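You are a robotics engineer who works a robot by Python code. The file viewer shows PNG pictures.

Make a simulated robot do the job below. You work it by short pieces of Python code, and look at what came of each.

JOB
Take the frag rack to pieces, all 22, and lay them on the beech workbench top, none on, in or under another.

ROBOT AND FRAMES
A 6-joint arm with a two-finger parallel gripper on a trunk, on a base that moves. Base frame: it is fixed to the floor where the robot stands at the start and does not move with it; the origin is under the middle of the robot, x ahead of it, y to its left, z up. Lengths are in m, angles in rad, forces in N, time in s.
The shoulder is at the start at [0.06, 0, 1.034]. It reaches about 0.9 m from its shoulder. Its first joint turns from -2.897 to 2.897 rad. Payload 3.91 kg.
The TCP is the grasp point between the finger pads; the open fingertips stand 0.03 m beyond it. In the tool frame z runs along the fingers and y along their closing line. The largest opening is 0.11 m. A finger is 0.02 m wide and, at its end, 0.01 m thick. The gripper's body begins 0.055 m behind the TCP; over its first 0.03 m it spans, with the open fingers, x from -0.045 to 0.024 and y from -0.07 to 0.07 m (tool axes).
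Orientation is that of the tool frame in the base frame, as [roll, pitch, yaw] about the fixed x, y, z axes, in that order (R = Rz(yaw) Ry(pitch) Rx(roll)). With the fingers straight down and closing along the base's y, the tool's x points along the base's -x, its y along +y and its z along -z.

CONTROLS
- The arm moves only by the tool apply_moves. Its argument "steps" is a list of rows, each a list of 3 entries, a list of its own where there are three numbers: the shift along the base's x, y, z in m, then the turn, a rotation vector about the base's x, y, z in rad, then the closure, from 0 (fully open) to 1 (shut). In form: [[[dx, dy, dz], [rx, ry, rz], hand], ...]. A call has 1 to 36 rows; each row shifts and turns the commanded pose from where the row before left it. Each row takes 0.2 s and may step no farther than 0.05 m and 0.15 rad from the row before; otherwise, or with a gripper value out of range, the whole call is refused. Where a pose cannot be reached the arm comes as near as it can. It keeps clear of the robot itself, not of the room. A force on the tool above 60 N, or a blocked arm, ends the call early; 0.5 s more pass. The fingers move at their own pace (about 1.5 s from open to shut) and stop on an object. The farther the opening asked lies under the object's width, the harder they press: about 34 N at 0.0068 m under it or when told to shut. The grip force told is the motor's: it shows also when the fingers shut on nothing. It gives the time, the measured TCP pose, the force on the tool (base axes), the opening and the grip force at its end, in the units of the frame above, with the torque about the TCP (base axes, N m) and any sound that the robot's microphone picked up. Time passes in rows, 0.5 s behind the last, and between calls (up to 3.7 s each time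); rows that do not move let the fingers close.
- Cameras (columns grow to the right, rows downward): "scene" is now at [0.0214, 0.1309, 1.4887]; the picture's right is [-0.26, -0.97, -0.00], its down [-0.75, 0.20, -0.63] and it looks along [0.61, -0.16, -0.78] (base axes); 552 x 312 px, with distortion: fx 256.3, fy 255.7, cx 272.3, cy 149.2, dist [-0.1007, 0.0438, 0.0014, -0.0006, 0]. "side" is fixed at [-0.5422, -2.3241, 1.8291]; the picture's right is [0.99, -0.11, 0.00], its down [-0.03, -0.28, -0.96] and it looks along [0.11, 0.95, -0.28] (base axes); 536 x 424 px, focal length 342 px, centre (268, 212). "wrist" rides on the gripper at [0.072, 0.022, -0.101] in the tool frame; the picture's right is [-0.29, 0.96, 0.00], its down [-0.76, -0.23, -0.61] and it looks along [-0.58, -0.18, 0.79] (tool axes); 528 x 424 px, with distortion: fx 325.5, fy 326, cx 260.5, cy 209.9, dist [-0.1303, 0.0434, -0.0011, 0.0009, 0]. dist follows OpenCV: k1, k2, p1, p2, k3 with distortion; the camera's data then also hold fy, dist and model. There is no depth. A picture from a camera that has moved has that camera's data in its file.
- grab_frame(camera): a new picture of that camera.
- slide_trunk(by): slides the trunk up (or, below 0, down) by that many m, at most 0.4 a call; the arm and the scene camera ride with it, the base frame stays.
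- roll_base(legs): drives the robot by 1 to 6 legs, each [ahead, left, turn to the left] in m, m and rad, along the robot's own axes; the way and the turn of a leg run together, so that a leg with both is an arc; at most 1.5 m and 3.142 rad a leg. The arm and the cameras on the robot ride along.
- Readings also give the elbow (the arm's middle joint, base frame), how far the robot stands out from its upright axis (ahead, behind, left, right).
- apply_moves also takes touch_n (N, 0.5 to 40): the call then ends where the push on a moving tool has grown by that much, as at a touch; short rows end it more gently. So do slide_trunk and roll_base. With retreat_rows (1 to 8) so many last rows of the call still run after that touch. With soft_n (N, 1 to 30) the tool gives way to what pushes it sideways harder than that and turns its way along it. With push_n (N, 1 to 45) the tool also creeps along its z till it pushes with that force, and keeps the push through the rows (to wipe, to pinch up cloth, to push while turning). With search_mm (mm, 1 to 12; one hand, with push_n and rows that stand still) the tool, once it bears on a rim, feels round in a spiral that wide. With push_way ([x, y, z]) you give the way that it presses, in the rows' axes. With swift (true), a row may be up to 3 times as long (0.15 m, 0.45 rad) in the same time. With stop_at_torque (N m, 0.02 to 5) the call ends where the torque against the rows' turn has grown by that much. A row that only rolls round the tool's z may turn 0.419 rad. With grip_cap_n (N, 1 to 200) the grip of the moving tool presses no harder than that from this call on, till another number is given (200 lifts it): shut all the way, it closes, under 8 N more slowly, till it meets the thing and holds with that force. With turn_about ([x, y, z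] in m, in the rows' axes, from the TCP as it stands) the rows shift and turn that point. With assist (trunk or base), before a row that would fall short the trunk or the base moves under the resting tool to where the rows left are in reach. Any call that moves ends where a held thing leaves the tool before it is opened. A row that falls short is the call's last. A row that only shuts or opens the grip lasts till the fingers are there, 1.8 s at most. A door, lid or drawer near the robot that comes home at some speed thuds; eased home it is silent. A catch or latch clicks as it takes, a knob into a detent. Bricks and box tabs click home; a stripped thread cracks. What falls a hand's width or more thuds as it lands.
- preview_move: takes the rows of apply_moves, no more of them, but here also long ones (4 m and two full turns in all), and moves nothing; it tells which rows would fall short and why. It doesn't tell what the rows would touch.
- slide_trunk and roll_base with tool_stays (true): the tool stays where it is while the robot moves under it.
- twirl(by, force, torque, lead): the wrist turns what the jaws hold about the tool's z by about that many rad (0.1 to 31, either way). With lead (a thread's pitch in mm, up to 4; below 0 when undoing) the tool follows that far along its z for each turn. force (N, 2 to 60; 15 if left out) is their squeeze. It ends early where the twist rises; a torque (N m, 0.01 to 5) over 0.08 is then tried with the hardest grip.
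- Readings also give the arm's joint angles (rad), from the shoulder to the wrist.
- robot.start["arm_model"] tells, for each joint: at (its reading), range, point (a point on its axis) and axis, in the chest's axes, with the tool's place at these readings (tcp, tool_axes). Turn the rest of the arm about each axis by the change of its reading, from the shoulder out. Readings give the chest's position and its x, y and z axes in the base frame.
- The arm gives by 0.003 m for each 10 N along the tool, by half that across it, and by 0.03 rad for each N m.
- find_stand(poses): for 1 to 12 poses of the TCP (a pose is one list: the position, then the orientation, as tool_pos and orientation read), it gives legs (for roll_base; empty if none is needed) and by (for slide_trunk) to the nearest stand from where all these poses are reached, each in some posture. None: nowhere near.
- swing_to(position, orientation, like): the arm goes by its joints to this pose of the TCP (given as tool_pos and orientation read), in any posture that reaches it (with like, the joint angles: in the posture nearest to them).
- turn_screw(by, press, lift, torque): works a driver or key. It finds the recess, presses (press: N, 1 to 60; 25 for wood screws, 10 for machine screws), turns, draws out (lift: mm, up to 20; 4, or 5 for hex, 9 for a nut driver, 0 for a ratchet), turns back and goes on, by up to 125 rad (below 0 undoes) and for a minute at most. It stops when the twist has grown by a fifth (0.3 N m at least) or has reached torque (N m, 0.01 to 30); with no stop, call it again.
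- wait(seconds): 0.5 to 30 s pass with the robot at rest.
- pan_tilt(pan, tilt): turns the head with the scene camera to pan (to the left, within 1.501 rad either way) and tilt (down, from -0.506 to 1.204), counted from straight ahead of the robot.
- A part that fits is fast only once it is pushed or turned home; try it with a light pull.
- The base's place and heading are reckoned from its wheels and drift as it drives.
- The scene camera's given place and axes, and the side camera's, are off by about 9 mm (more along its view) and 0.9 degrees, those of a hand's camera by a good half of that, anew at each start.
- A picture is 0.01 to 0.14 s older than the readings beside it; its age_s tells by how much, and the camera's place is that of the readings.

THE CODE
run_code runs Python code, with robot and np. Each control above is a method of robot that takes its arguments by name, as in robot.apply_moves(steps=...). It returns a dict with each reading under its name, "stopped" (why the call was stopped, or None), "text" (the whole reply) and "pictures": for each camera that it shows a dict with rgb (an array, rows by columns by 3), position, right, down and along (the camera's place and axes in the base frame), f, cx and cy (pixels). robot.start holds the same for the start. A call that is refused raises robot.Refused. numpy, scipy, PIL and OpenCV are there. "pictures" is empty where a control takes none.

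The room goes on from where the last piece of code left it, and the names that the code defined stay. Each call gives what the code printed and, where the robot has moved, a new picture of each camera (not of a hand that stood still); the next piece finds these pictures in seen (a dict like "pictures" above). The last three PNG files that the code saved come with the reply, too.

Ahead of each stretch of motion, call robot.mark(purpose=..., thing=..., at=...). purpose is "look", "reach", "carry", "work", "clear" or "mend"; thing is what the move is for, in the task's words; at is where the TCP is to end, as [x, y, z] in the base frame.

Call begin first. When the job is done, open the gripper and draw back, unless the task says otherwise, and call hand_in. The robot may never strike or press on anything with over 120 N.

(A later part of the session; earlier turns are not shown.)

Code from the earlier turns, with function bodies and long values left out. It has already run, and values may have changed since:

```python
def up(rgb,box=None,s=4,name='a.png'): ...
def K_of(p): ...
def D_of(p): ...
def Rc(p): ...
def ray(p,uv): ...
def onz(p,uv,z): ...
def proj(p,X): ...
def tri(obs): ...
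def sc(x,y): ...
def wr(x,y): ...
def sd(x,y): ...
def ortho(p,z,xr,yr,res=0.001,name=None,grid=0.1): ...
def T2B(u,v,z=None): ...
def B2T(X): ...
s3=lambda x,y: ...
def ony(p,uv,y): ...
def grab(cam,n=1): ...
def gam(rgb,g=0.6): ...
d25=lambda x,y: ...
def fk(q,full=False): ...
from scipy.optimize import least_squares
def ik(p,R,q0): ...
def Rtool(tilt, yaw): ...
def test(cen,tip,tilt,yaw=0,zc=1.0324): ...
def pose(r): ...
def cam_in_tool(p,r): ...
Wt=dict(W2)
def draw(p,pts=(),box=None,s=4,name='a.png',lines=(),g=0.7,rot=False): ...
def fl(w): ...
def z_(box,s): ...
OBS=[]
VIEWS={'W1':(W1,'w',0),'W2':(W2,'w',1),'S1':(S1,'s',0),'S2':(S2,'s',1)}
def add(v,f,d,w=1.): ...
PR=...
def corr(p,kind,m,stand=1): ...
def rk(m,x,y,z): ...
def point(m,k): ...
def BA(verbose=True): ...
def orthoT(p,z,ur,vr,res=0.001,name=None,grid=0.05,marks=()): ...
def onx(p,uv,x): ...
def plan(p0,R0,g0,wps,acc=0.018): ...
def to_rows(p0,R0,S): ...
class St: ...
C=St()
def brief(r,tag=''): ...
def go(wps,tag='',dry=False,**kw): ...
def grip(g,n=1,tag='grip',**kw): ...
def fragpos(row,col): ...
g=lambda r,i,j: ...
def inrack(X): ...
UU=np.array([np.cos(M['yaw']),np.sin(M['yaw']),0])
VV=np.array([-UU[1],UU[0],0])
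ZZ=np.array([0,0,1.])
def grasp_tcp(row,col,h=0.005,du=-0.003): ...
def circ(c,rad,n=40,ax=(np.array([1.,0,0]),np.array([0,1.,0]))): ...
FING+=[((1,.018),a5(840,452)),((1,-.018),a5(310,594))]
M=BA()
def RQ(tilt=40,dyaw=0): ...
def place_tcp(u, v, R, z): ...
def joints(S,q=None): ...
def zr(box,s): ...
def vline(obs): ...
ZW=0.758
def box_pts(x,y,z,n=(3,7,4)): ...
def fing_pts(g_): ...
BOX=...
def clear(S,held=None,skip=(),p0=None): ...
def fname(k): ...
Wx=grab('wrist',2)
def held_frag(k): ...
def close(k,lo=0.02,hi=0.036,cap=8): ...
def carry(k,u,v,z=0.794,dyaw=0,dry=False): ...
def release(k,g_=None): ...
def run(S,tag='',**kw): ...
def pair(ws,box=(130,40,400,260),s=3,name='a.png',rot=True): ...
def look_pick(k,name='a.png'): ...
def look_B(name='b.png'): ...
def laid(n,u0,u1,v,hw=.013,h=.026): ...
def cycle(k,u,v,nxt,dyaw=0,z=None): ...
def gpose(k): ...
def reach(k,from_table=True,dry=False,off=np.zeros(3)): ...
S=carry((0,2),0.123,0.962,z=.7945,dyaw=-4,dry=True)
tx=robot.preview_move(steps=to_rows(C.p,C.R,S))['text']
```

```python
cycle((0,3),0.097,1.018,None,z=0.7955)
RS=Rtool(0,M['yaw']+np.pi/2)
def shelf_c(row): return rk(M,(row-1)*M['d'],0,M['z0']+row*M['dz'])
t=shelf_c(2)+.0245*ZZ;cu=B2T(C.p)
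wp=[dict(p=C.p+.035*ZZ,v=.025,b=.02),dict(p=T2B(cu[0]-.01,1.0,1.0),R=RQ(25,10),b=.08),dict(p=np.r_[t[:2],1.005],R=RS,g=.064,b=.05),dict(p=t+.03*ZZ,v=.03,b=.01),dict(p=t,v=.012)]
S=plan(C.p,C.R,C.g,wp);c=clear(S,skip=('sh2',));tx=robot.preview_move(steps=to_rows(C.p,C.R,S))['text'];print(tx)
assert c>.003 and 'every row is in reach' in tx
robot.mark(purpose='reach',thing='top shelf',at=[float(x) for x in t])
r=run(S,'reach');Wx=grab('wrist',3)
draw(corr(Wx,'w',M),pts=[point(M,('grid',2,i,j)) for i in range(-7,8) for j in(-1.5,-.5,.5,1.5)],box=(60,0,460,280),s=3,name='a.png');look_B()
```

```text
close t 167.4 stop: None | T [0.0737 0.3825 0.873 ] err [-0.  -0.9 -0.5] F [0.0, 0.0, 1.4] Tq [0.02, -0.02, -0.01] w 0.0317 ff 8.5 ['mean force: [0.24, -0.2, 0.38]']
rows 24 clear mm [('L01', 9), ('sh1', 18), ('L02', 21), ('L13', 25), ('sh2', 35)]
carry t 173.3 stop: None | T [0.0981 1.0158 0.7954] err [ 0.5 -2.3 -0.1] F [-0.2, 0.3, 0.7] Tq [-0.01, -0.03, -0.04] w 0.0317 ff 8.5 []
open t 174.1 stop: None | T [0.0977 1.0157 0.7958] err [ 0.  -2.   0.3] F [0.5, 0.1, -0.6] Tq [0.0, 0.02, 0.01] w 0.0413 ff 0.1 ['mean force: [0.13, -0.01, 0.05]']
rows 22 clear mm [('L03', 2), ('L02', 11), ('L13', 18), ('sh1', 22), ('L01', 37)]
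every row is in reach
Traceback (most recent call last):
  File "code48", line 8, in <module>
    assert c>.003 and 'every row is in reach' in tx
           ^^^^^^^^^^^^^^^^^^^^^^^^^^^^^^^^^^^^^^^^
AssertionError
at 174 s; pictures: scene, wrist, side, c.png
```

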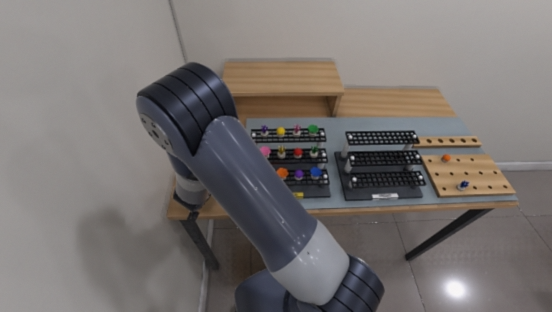

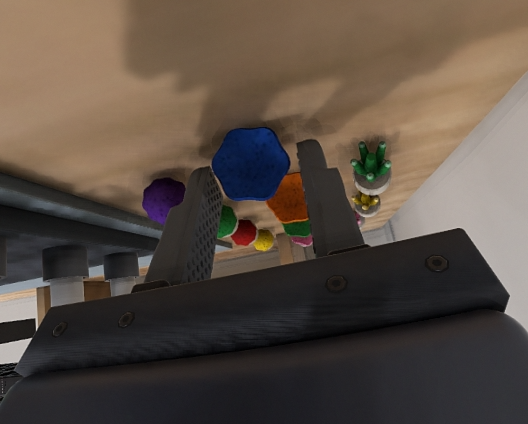

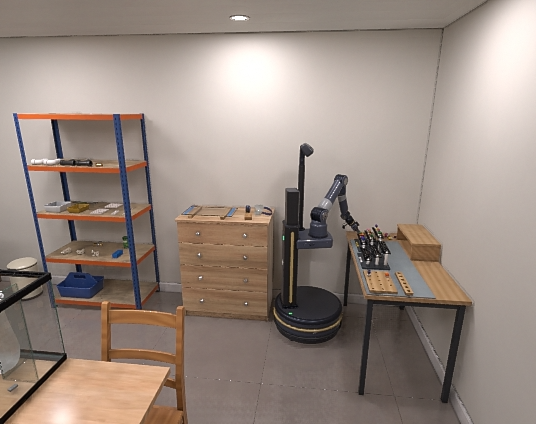

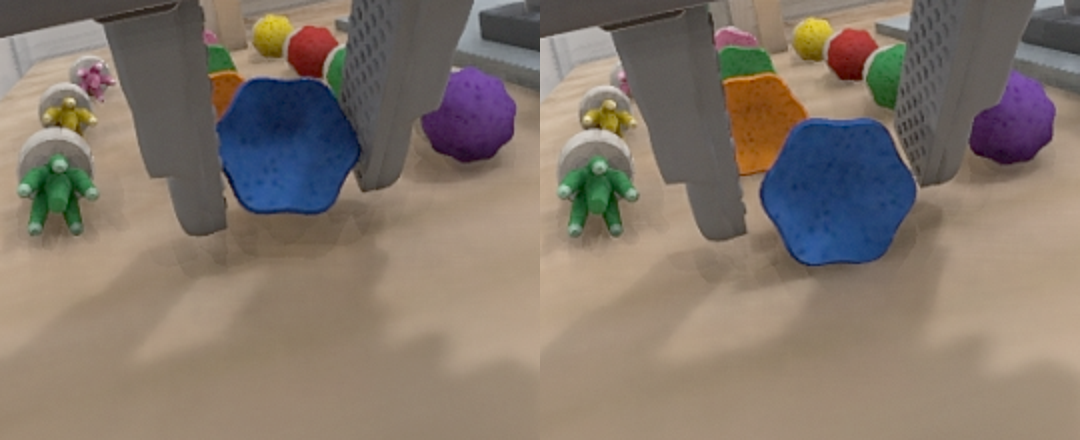

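```python
Wside=grab('wrist',6);draw(Wside,box=(0,170,190,350),s=5,name='c.png',g=.5,rot=True)
robot.mark(purpose='reach',thing='top shelf',at=[float(x) for x in t])
r=run(S,'reach');Wx=grab('wrist',3)
draw(corr(Wx,'w',M),pts=[point(M,('grid',2,i,j)) for i in range(-7,8) for j in(-1.5,-.5,.5,1.5)],box=(60,0,460,280),s=3,name='a.png');look_B()
```

```text
reach t 179.7 stop: None | T [0.1862 0.4576 0.9159] err [-1.5 -0.5  1.9] F [0.3, -0.5, -0.7] Tq [0.0, -0.05, 0.0] w 0.0644 ff 0.0 []
at 180 s; pictures: scene, wrist, side, c.png, a.png, b.png
```

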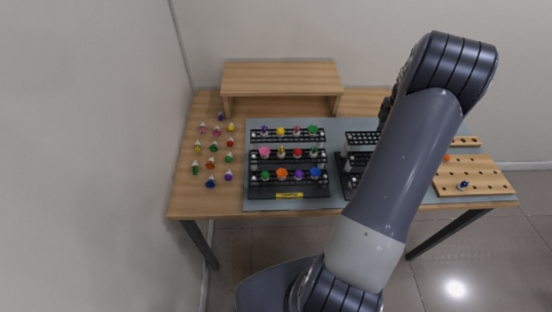

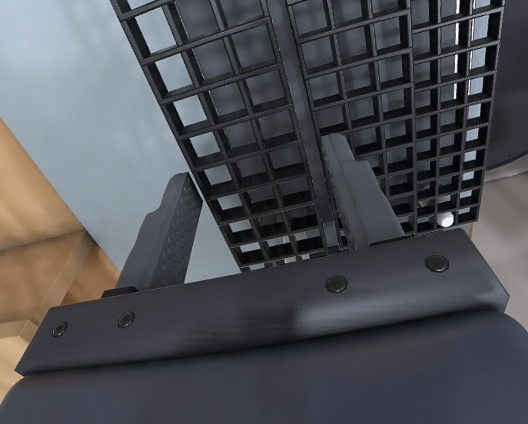

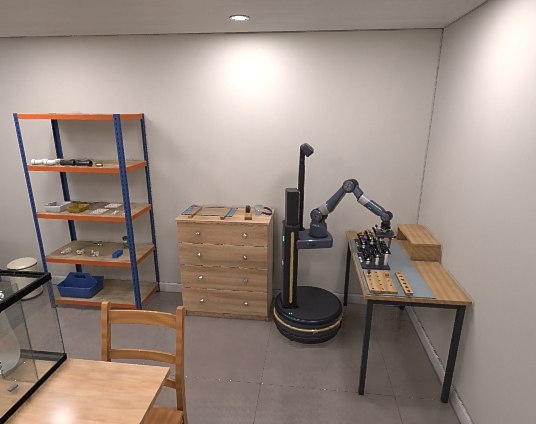

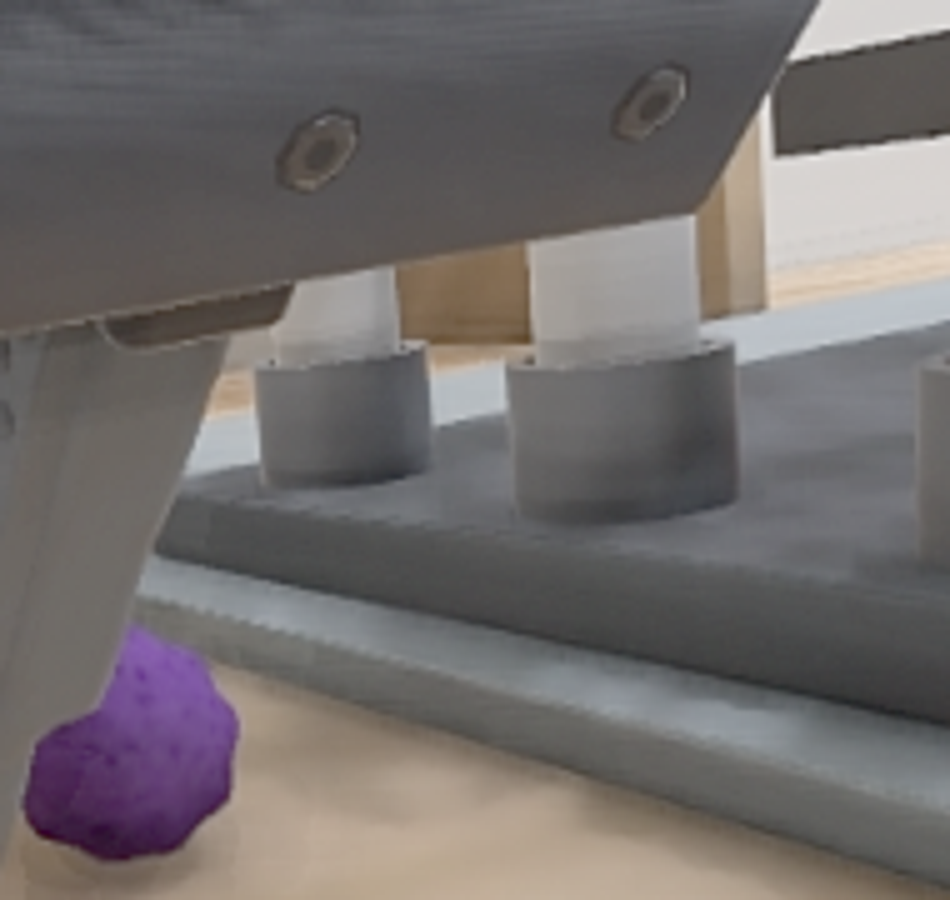

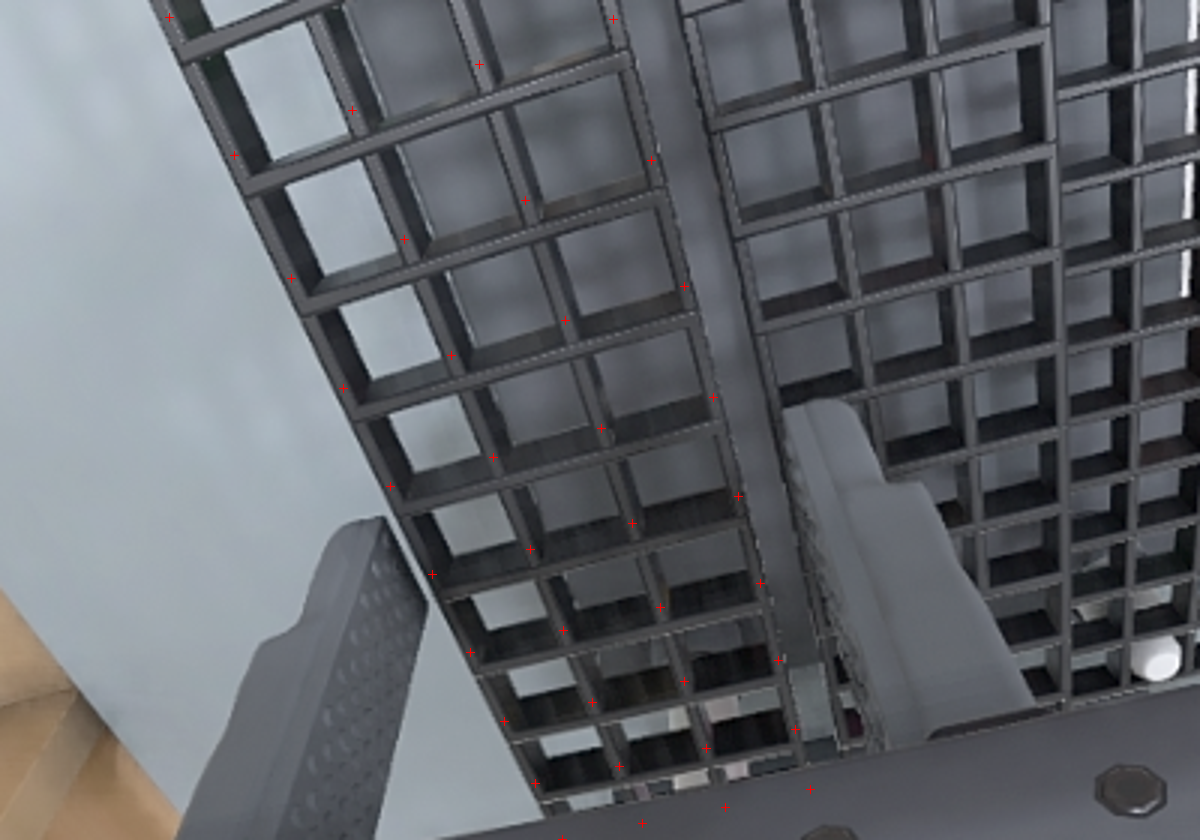

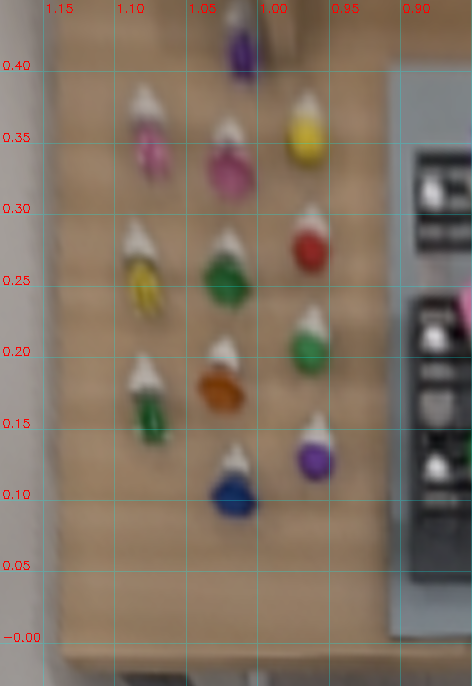

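```python
W20=grab('wrist',6);R20=C.r
draw(corr(W20,'w',M),pts=[point(M,('grid',rw,i,j)) for rw in(0,1) for i in range(-5,8) for j in(-1.5,-.5,.5,1.5)]+[point(M,('peg',0,1))],box=(270,0,528,260),s=5,name='a.png')
```

```text
at 180 s; pictures: a.png
```

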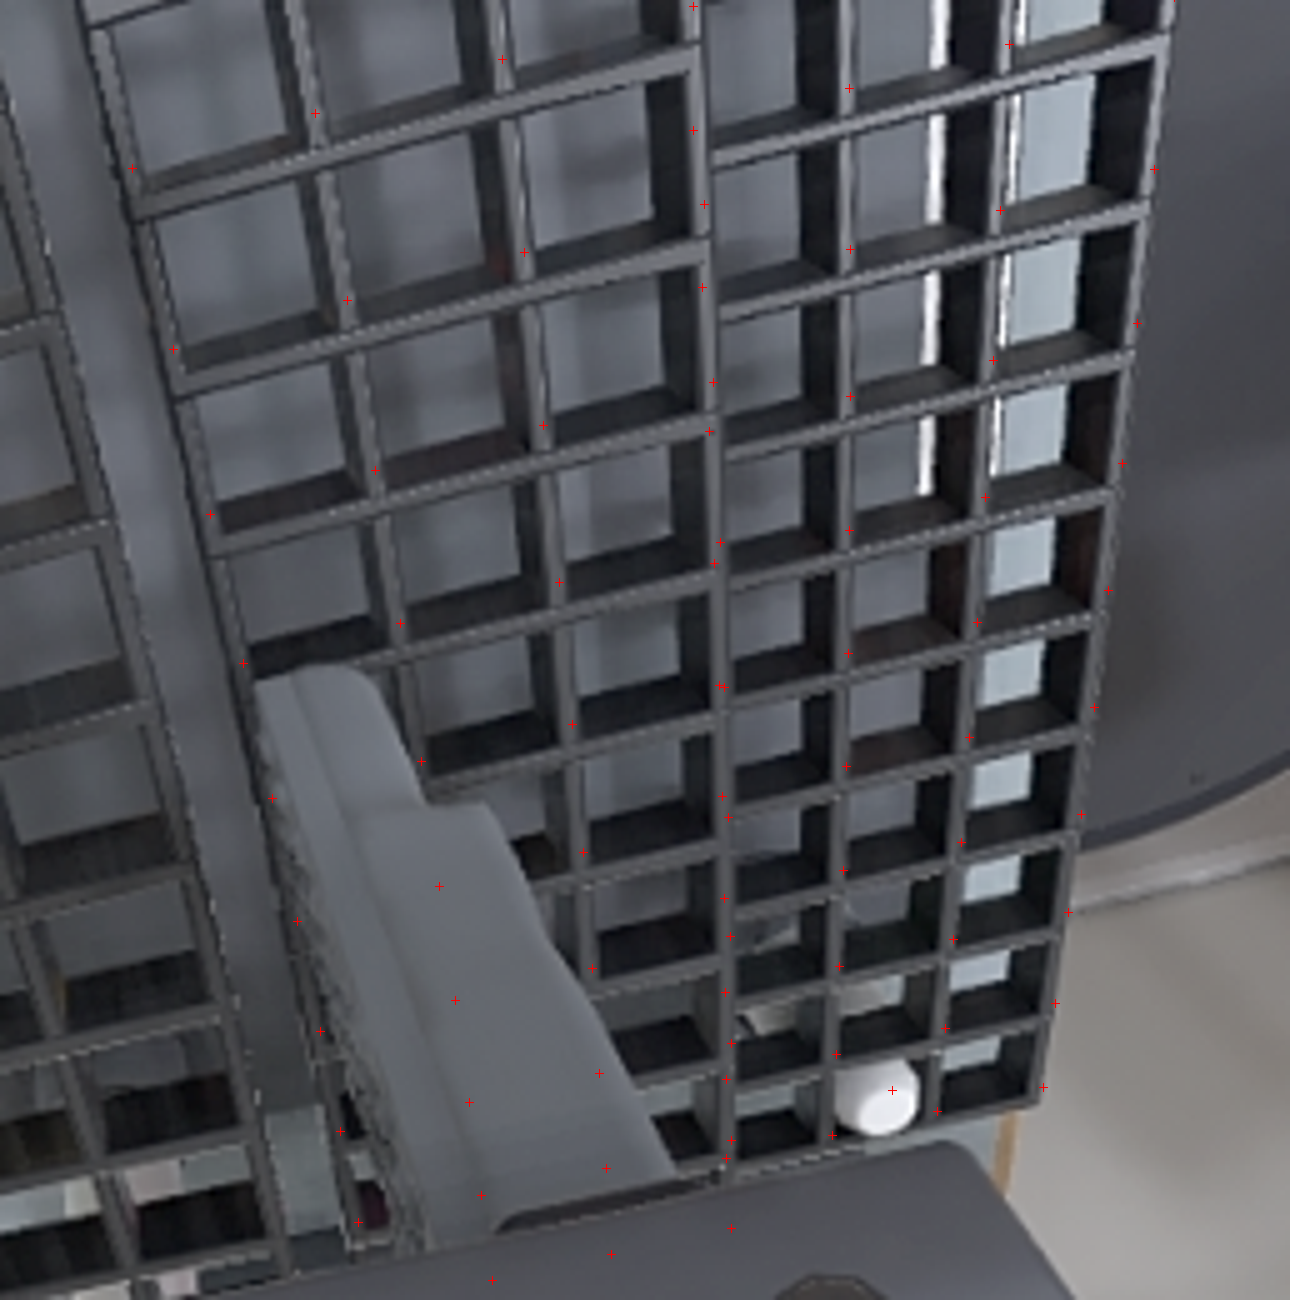

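```python
VIEWS['W20']=(W20,'w',1)
a20=z_((270,0),5);b20=z_((60,0),3)
Wc_=corr(W20,'w',M)
def near_key(uv,rw,js):
    best=None
    for i in range(-7,8):
        for j in js:
            d=np.linalg.norm(proj(Wc_,point(M,('grid',rw,i,j))+0.003*VV)-uv)
            if best is None or d<best[0]: best=(d,('grid',rw,i,j))
    return best
for rw,f_,L in [(1,a20,[(141,212),(323,157),(507,105),(699,56),(381,506),(546,459),(215,549),(710,571),(722,857)]),(0,a20,[(845,126),(1160,43),(988,393),(842,560),(1100,620),(958,867),(1033,1102),(828,1072)]),
   (2,b20,[(186,52),(249,188),(365,146),(492,101),(625,58),(660,195),(357,413),(694,318),(445,595),(763,608),(690,699)])]:
    for xy in L:
        uv=np.array(f_(*xy));d,key=near_key(uv,rw,(-1.5,-.5,.5,1.5));OBS.append(('W20',key,uv,1.)) if d<4 else print('skip',xy,d)
add('W20',a20,{('peg',0,1):(885,1110)})
M_old=dict(M)
PR['ft']=(.03,.006);PR['wt2']=(0,.008);PR['fx']=(0,.004);PR['fy']=(0,.001)
def BA(verbose=True):
    pr=dict(PR)
    for k in {o[1] for o in OBS if o[1][0]=='f'}:
        X,_=tri([(VIEWS[o[0]][0],o[2]) for o in OBS if o[1]==k])
        for c,x in zip('xyz',X): pr[k[1]+c]=(x,1.)
    for v in VIEWS:
        for i in range(3): pr['n'+v+str(i)]=(0,.0006)
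    keys=list(pr);x0=np.array([pr[k][0] for k in keys]);sg=np.array([pr[k][1] for k in keys])
    def res(x,show=False):
        m=dict(zip(keys,x0+x*sg));out=[x]
        for v,(p,kind,stand) in VIEWS.items():
            q=corr(p,kind,m,stand);q['position']=q['position']+[m['n'+v+str(i)] for i in range(3)]
            o=[o for o in OBS if o[0]==v]
            if not o: continue
            e=proj(q,[point(m,k[1]) for k in o]).reshape(-1,2)-np.array([k[2] for k in o])
            out.append((e*np.array([k[3] for k in o])[:,None]/0.5).ravel())
            if show: print(v,'rms',np.sqrt((e**2).mean()).round(2),'n',np.round([1000*m['n'+v+str(i)] for i in range(3)],1))
        q=corr(Wt,'w',m)
        e=proj(q,[(m['fx']+k[0]*m['fw'],m['fy']+k[1],m['ft']) for k,_ in FING])-np.array([u for _,u in FING]);out.append(e.ravel()/1.0)
        return np.concatenate(out)
    s=least_squares(res,np.zeros(len(keys)),loss='soft_l1',f_scale=2.)
    if verbose: res(s.x,True)
    cov=np.linalg.inv(s.jac.T@s.jac);sd_=np.sqrt(np.diag(cov))*sg
    m=dict(zip(keys,x0+s.x*sg))
    if verbose: print({k:(round(float(m[k]),4),round(float(e),4)) for k,e in zip(keys,sd_) if k in PR and k[:3] not in('dr2','dr3')})
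    return m
M2=BA()
```

```text
skip (365, 146) 4.080983831266097
skip (492, 101) 4.043438411795175
skip (625, 58) 4.51914944763429
skip (694, 318) 4.017457731288488
W1 rms 0.38 n [ 0.   0.2 -0.1]
W2 rms 0.33 n [0.3 0.  0.6]
S1 rms 0.16 n [-0.1 -0.1 -0. ]
S2 rms 0.22 n [ 0.1  0.1 -0. ]
W3 rms 0.42 n [ 0.1 -0.2 -0.1]
W4 rms 0.48 n [-0.3 -0.1 -0.5]
W5 rms 0.4 n [ 0.1  0.7 -0.2]
W20 rms 0.68 n [-0.2 -0.5  0.3]
{'x0': (0.4876, 0.0006), 'y0': (-0.1225, 0.0007), 'yaw': (-0.2369, 0.003), 'p': (0.0167, 0.0001), 'd': (0.06, 0.0002), 'z0': (0.8308, 0.0022), 'dz': (0.03, 0.0002), 'hp': (0.002, 0.0003), 'rib': (0.002, 0.0003), 'zb': (0.7784, 0.0024), 'bw': (0.1296, 0.0006), 'bf': (-0.0995, 0.0006), 'bb': (0.0903, 0.0007), 'fw': (0.0095, 0.0002), 'ft': (0.0298, 0.0026), 'wt0': (0.0022, 0.0007), 'wr0': (0.0034, 0.0016), 'wt1': (-0.0029, 0.0012), 'wr1': (-0.0016, 0.0016), 'wt2': (-0.0078, 0.0024), 'wr2': (0.0066, 0.0027), 'st0': (0.0047, 0.0053), 'sr0': (-0.0009, 0.0057), 'st1': (-0.0001, 0.0046), 'sr1': (-0.0162, 0.0064), 'st2': (0.003, 0.0043), 'sr2': (-0.0008, 0.0052), 'dr0_0': (-0.0018, 0.0014), 'dr0_1': (0.0023, 0.002), 'dr0_2': (-0.0021, 0.0037), 'fx': (0.0017, 0.0009), 'fy': (0.0013, 0.0006)}
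at 180 s; pictures: none, as the robot has not moved
```

```python
M=M2
r=run([(C.p,C.R,0.0)],'close',grip_cap_n=15)
assert .047<r['grip_width']<.056
robot.mark(purpose='work',thing='top shelf',at=[float(x) for x in C.p+.028*ZZ])
r=go([dict(p=C.p+.028*ZZ,v=.005)],'lift',touch_n=8)
Wx=grab('wrist',2);draw(Wx,box=(60,0,528,300),s=2.5,name='a.png')
up(gam(grab('side',8)['rgb']),(355,205,415,275),12,'c.png')
up(gam(grab('scene',8)['rgb']),(320,110,440,210),7,'b.png')
```

```text
close t 180.8 stop: None | T [0.1865 0.4571 0.9166] err [-1.1 -1.   2.2] F [0.7, -1.0, 0.1] Tq [0.01, 0.0, 0.0] w 0.0521 ff 12.9 ['mean force: [-0.04, -0.18, 0.1]']
lift t 182.5 stop: None | T [0.1878 0.4584 0.9433] err [0.7 0.2 0.5] F [0.1, 0.3, -2.0] Tq [0.0, -0.01, 0.01] w 0.0521 ff 13.0 []
at 183 s; pictures: scene, wrist, side, a.png, c.png, b.png
```

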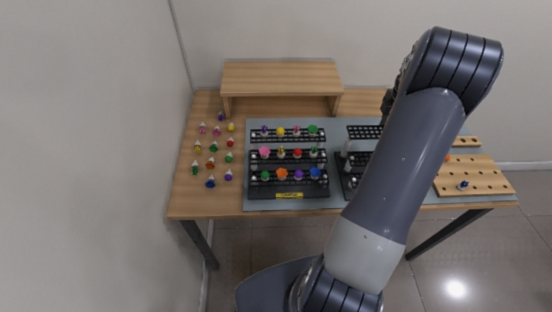

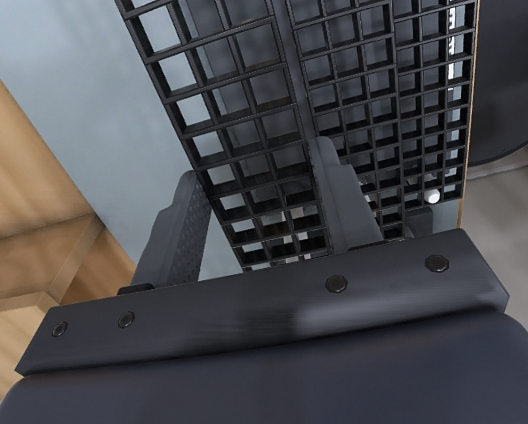

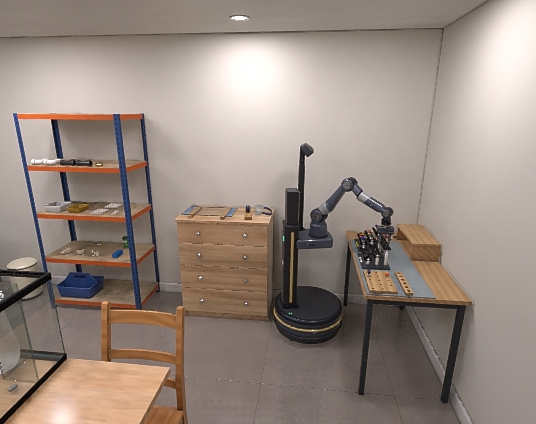

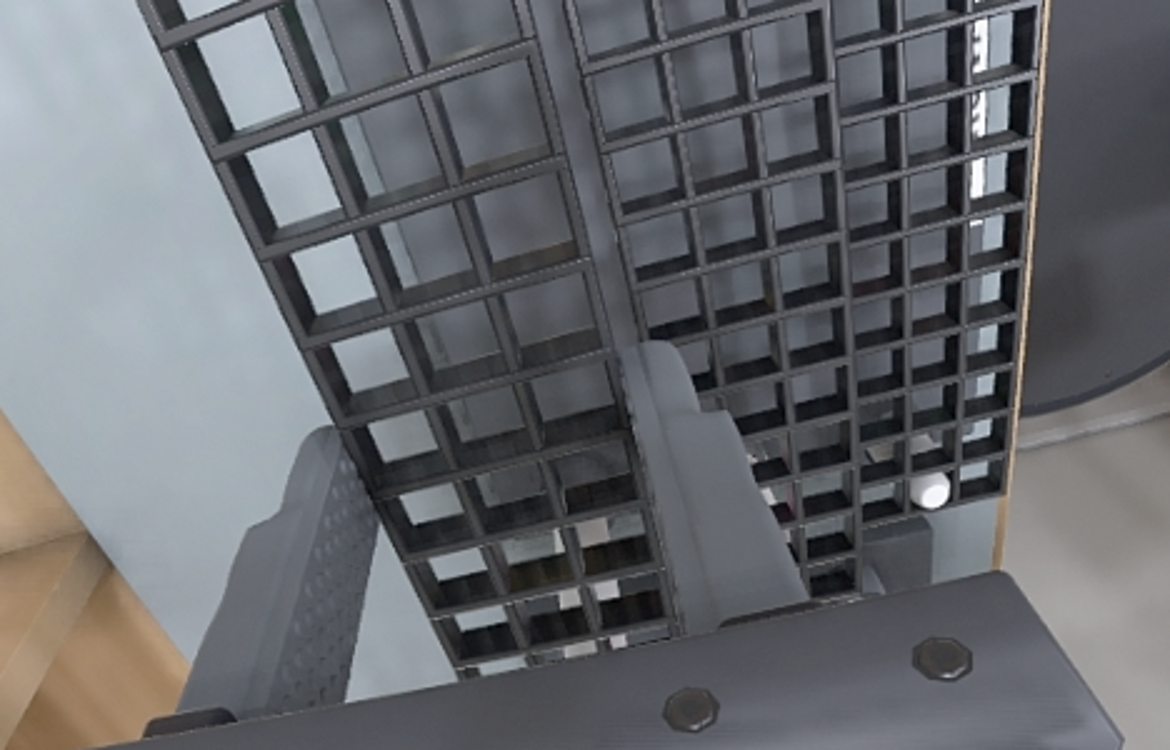

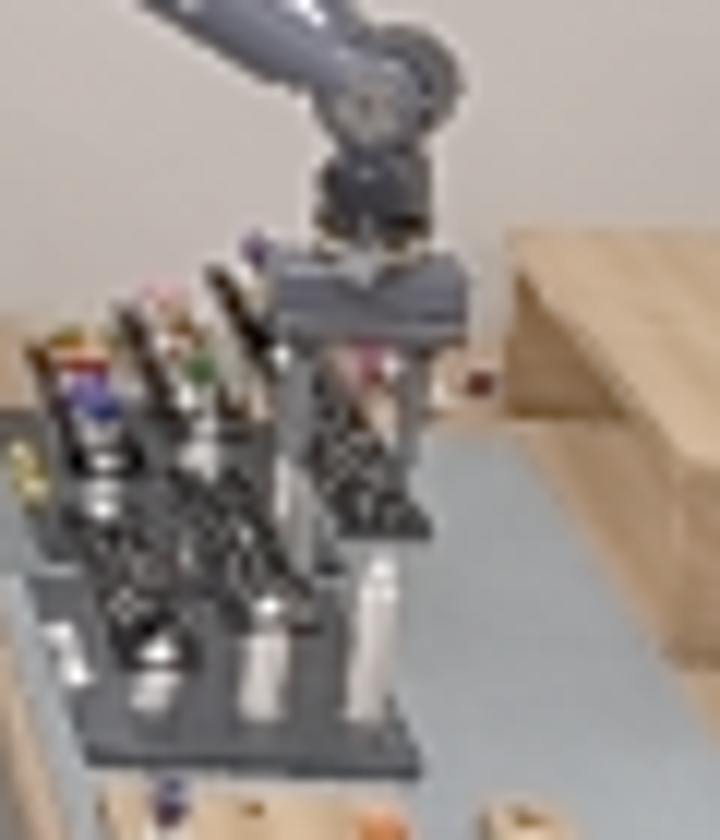

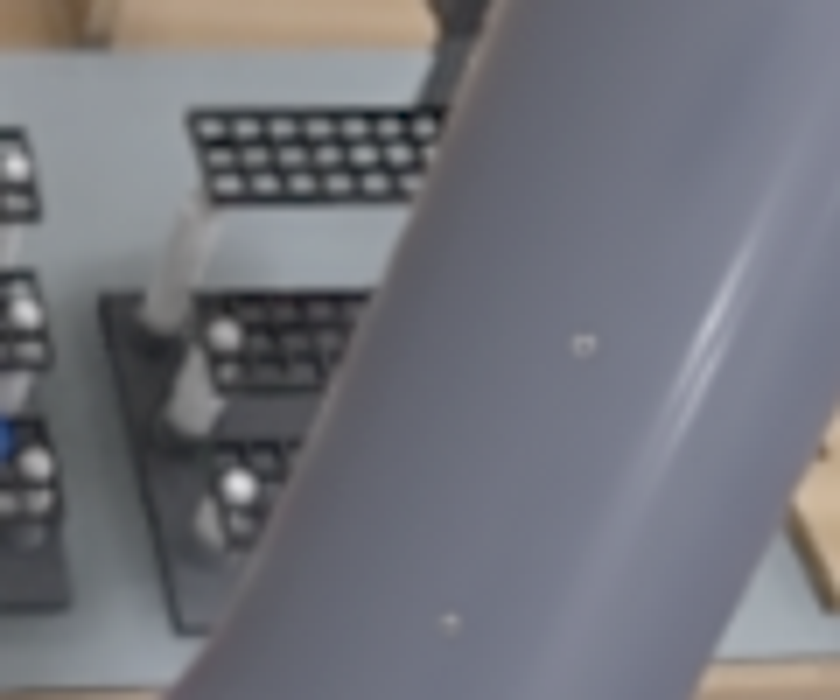

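```python
HSH=box_pts((-.121,.115),(-.026,.026),(.025,.036),(13,3,2))
BOX.pop('sh2');
for s_ in(-1,1):
    a_=B2T(point(M,('peg',2,s_)));BOX['p2%+d'%s_]=((a_[0]-.01,a_[0]+.01),(a_[1]-.01,a_[1]+.01),(0,a_[2]))
BOX['mat']=((.005,.408),(-.01,.909),(0,.766))
pl=T2B(0.030,1.032,0.794)
wp=[dict(p=np.r_[C.p[:2],1.01]-.01*UU,b=.04),dict(p=T2B(0.035,1.02,1.0),b=.06),dict(p=T2B(0.030,1.024,0.87),b=.03),dict(p=pl+.025*ZZ,v=.025)]
S=plan(C.p,C.R,C.g,wp);c=clear(S,held=HSH);tx=robot.preview_move(steps=to_rows(C.p,C.R,S))['text'];print(tx)
print(np.array([B2T(s[0]) for s in S]).round(3))
assert c>.003 and 'every row is in reach' in tx
robot.mark(purpose='carry',thing='top shelf',at=[float(x) for x in pl])
r=run(S,'carry')
Wx=grab('wrist',3);Wxc=corr(Wx,'w',M)
L=[[T2B(u,v,ZW) for u,v in zip(np.linspace(*a_,20),np.linspace(*b_,20))] for a_,b_ in [((-.004,-.004),(.92,1.145)),((0,.2),(1.145,1.145))]]
draw(Wxc,lines=L,s=2.5,name='a.png');Sx=grab('scene',6);up(gam(Sx['rgb']),(150,150,290,240),8,'b.png')
```

```text
rows 21 clear mm [('wallL', 4), ('mat', 18), ('p2-1', 20), ('p2+1', 20), ('sample_base', 23)]
every row is in reach
[[0.185 0.458 0.955]
 [0.181 0.459 0.983]
 [0.17  0.488 1.009]
 [0.159 0.53  1.009]
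 [0.148 0.572 1.008]
 [0.138 0.614 1.007]
 [0.127 0.656 1.006]
 [0.116 0.698 1.006]
 [0.106 0.74  1.005]
 [0.095 0.782 1.004]
 [0.085 0.824 1.003]
 [0.074 0.866 1.003]
 [0.063 0.908 1.002]
 [0.053 0.95  1.001]
 [0.042 0.992 0.995]
 [0.034 1.018 0.963]
 [0.032 1.022 0.92 ]
 [0.03  1.024 0.879]
 [0.03  1.028 0.848]
 [0.03  1.031 0.828]
 [0.03  1.032 0.819]]
carry t 187.7 stop: None | T [0.0297 1.0325 0.8178] err [-0.1  0.6 -1.2] F [-0.2, 0.2, -0.4] Tq [-0.03, 0.0, 0.04] w 0.0521 ff 12.9 []
at 188 s; pictures: scene, wrist, side, a.png, b.png
```

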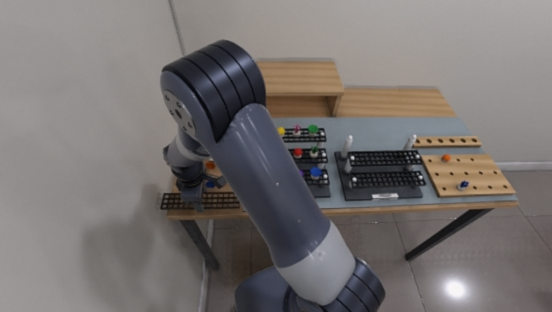

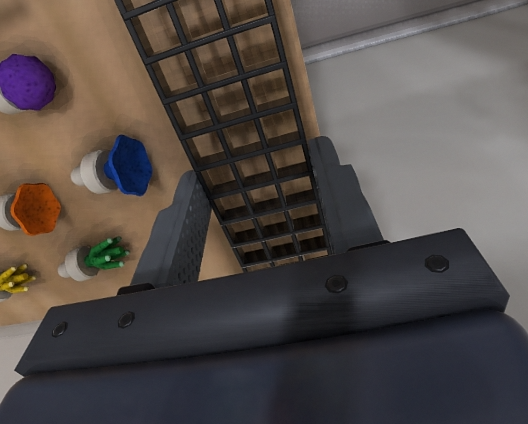

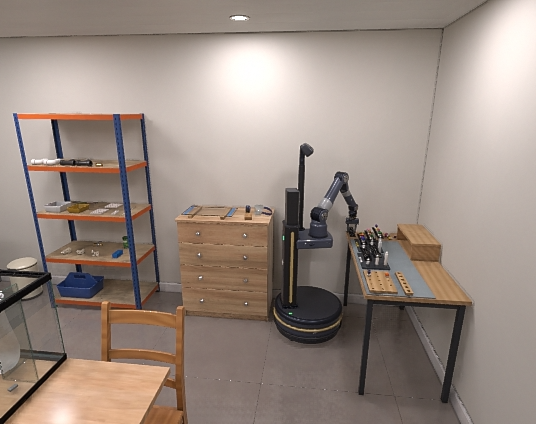

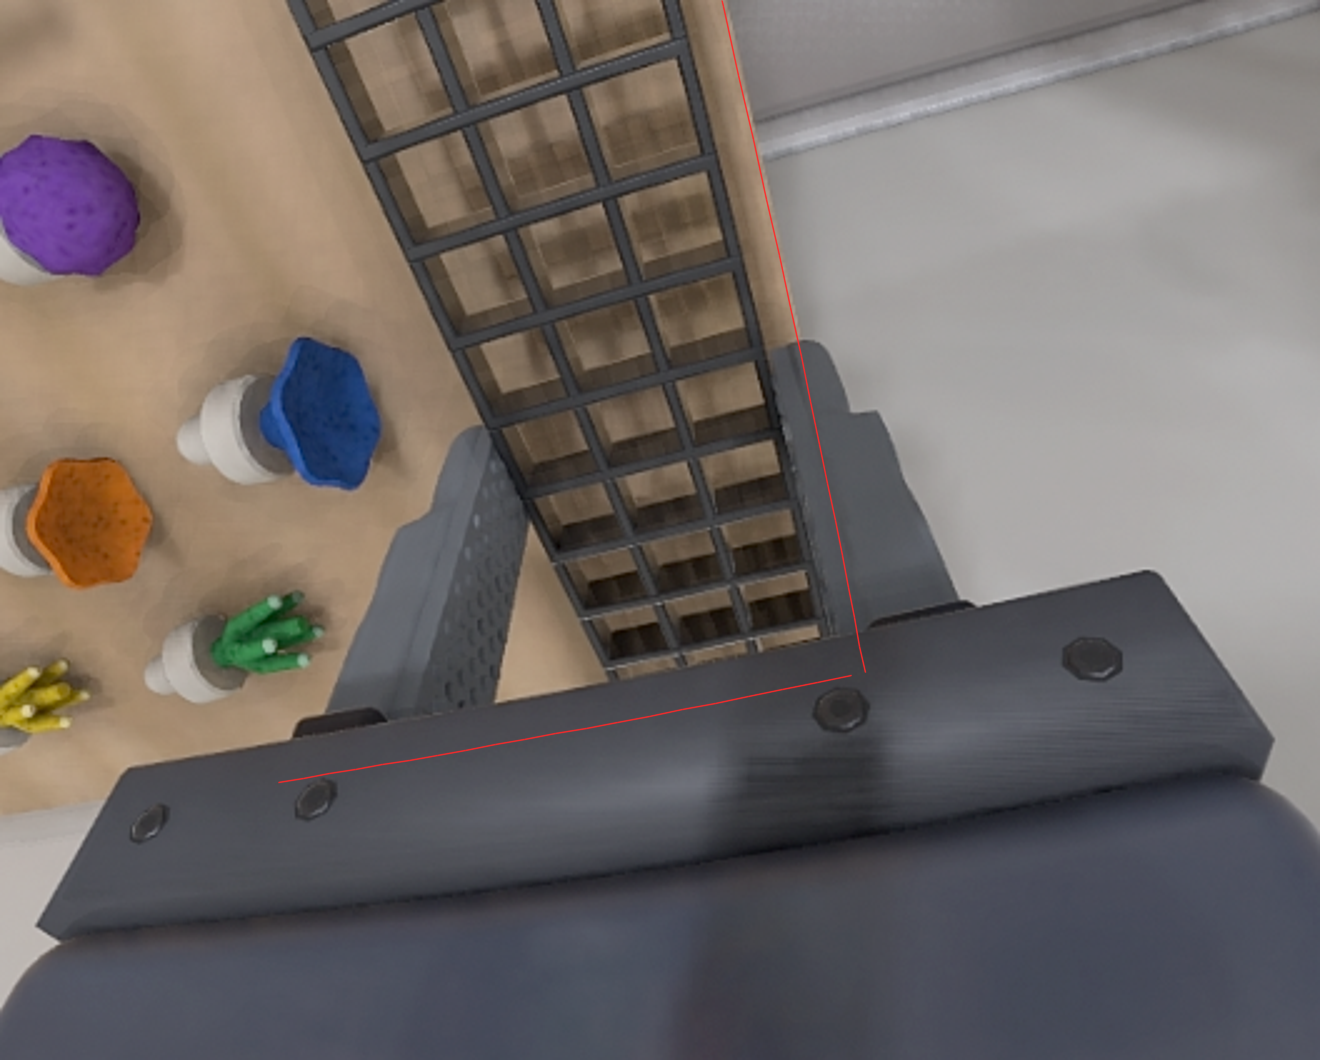

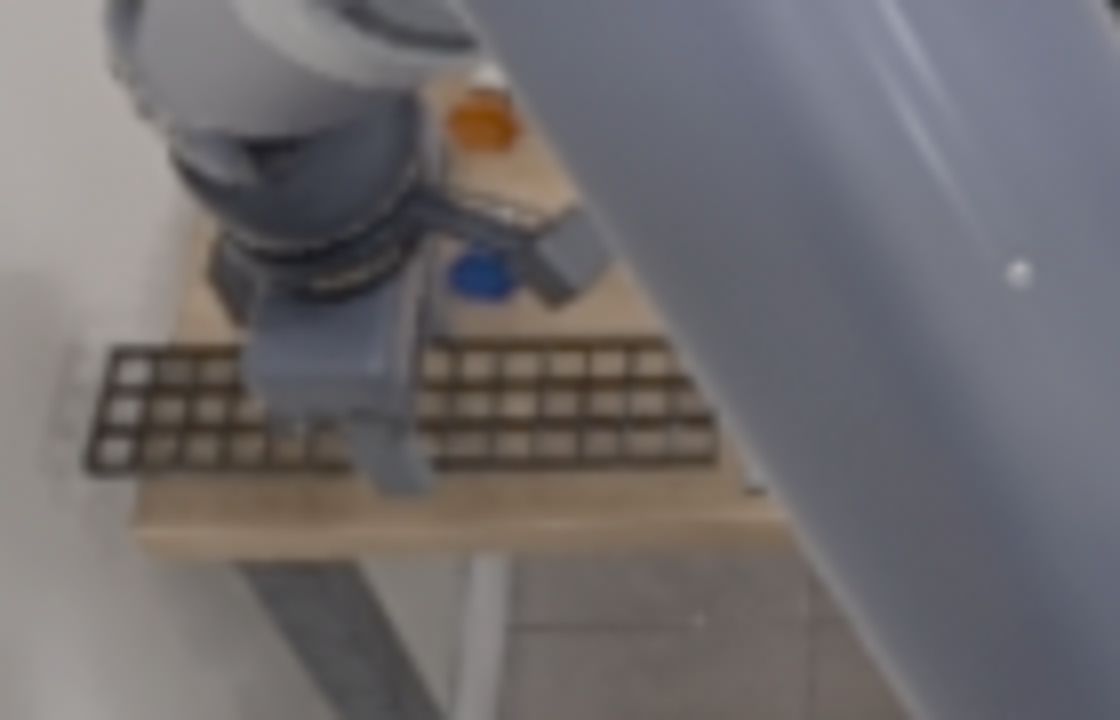

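```python
p0=C.p.copy();pe=T2B(0.030,1.030,0.785)
zs=[.813,.808,.803,.799,.796,.794,.792,.790,.788,.786]
S=[(np.r_[(p0+(pe-p0)*min(1,(i+1)/3))[:2],z],C.R,0.) for i,z in enumerate(zs)]
r=run(S,'down',touch_n=3)
if r['stopped']:
    robot.mark(purpose='clear',thing='top shelf',at=[float(x) for x in C.p+.04*ZZ])
    r=run([(C.p,C.R,.057),(C.p,C.R,.062)],'open')
Wx=grab('wrist',3);draw(Wx,box=(60,0,460,280),s=2.5,name='a.png');Sx=grab('scene',6);up(gam(Sx['rgb']),(150,150,290,240),8,'b.png')
```

```text
down t 190.3 stop: stopped in row 10: the force on the tool changed by as much as was asked; the commanded pose now lies on the row's line, as far along as the tool got | T [0.0336 1.0304 0.7911] err [ 3.5 -0.5  5.1] F [-0.3, -1.1, -0.7] Tq [0.01, 0.02, 0.01] w 0.0521 ff 13.1 []
open t 191.0 stop: None | T [0.0331 1.0304 0.7907] err [-0.4  0.1 -0.4] F [-0.4, -0.4, -0.2] Tq [-0.03, 0.01, -0.01] w 0.0619 ff 0.0 ['mean force: [0.13, 0.25, 0.0]']
at 191 s; pictures: scene, wrist, side, a.png, b.png
```

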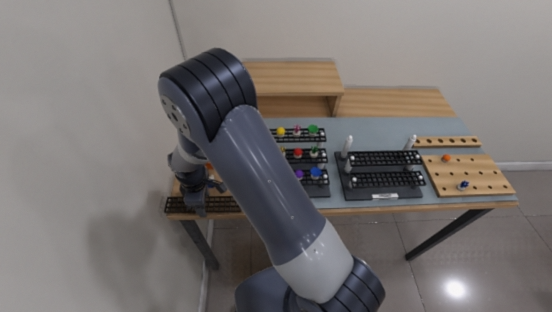

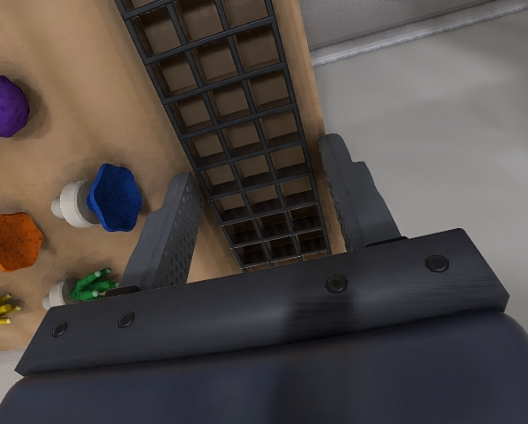

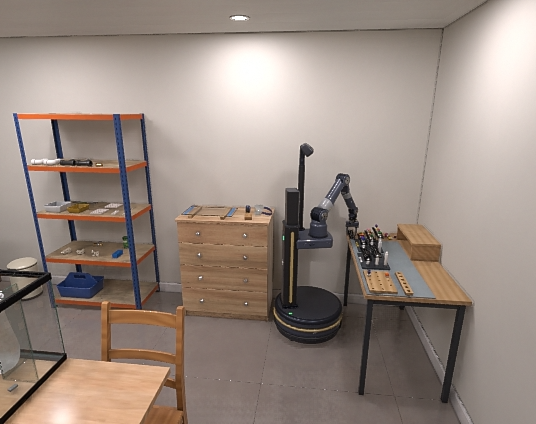

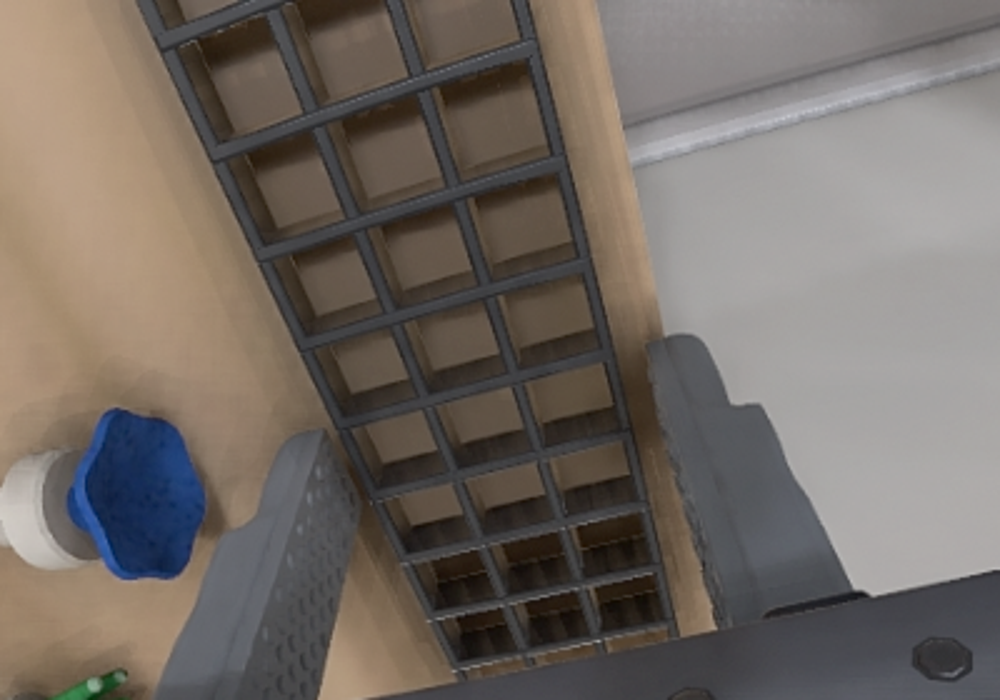

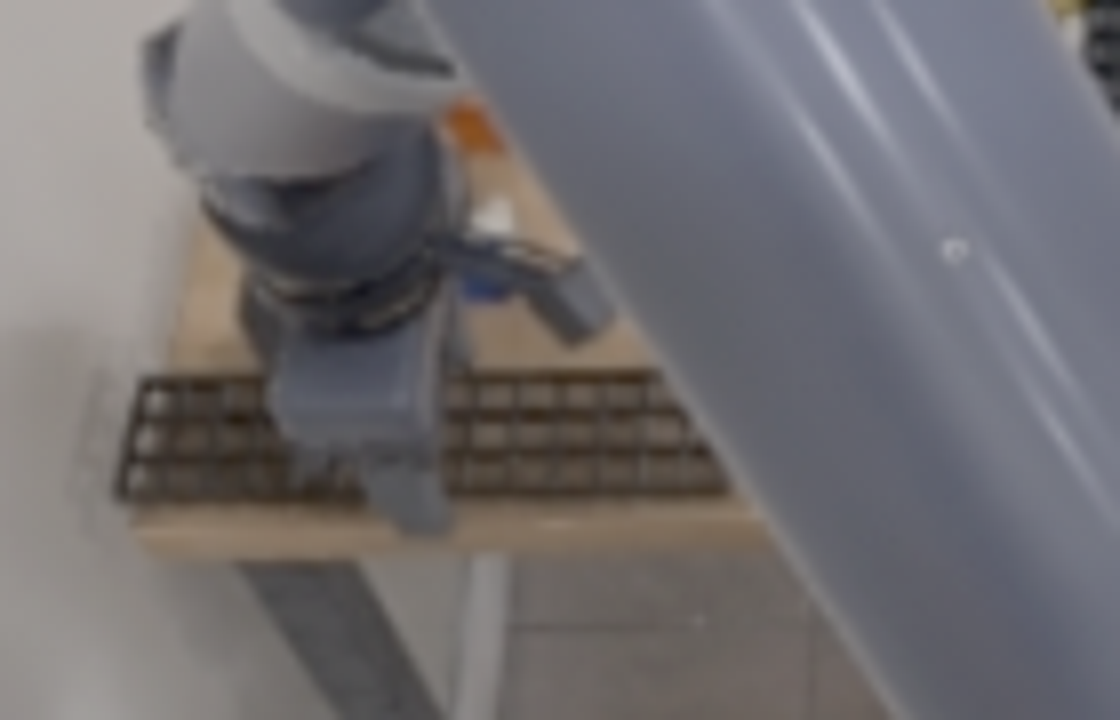

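```python
BOX['Lsh2']=((.006,.06),(.914,1.15),(0,.769))
FOFF=np.array([M['fx'],M['fy'],0])
def post_tcp(row,side,R,below=0.029):
    top=point(M,('grid',row,6.5*side,0))   # shelf-top level on the post's axis
    return top-below*ZZ-R@(FOFF+[0,0,.03])
def reach_post(row,side,R,name,zt=1.0,first=.04,g_=.032,via=None):
    t=post_tcp(row,side,R);cu=B2T(C.p)
    wp=[dict(p=C.p+first*ZZ,v=.025,b=.015),dict(p=T2B(cu[0],cu[1]-.01,zt),b=.07),dict(p=np.r_[t[:2],zt],R=R,g=g_,b=.05),dict(p=t+.04*ZZ,v=.03,b=.01),dict(p=t,v=.012)]
    S=plan(C.p,C.R,C.g,wp);return S,t
S,t=reach_post(2,1,RS,'')
c=clear(S,skip=('p2+1','Lsh2'));tx=robot.preview_move(steps=to_rows(C.p,C.R,S))['text'];print(tx,t)
assert c>.003 and 'every row is in reach' in tx
robot.mark(purpose='reach',thing='tall left post',at=[float(x) for x in t])
r=run(S,'reach');Wx=grab('wrist',3)
pp=point(M,('peg',2,1))
draw(corr(Wx,'w',M),lines=[circ(pp,.0045),circ(pp-.011*ZZ,.01)],box=(130,40,400,280),s=3,name='a.png');look_B()
```

```text
rows 22 clear mm [('sh1', 7), ('L03', 11), ('sample_co2', 38), ('L02', 59), ('L13', 62)]
every row is in reach [ 0.5731 -0.0296  0.8917]
reach t 196.4 stop: None | T [0.1847 0.5711 0.8899] err [-2.3  1.3 -1.8] F [-0.1, -0.4, 0.1] Tq [0.0, -0.02, 0.02] w 0.0322 ff 0.1 []
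at 196 s; pictures: scene, wrist, side, a.png, b.png
```

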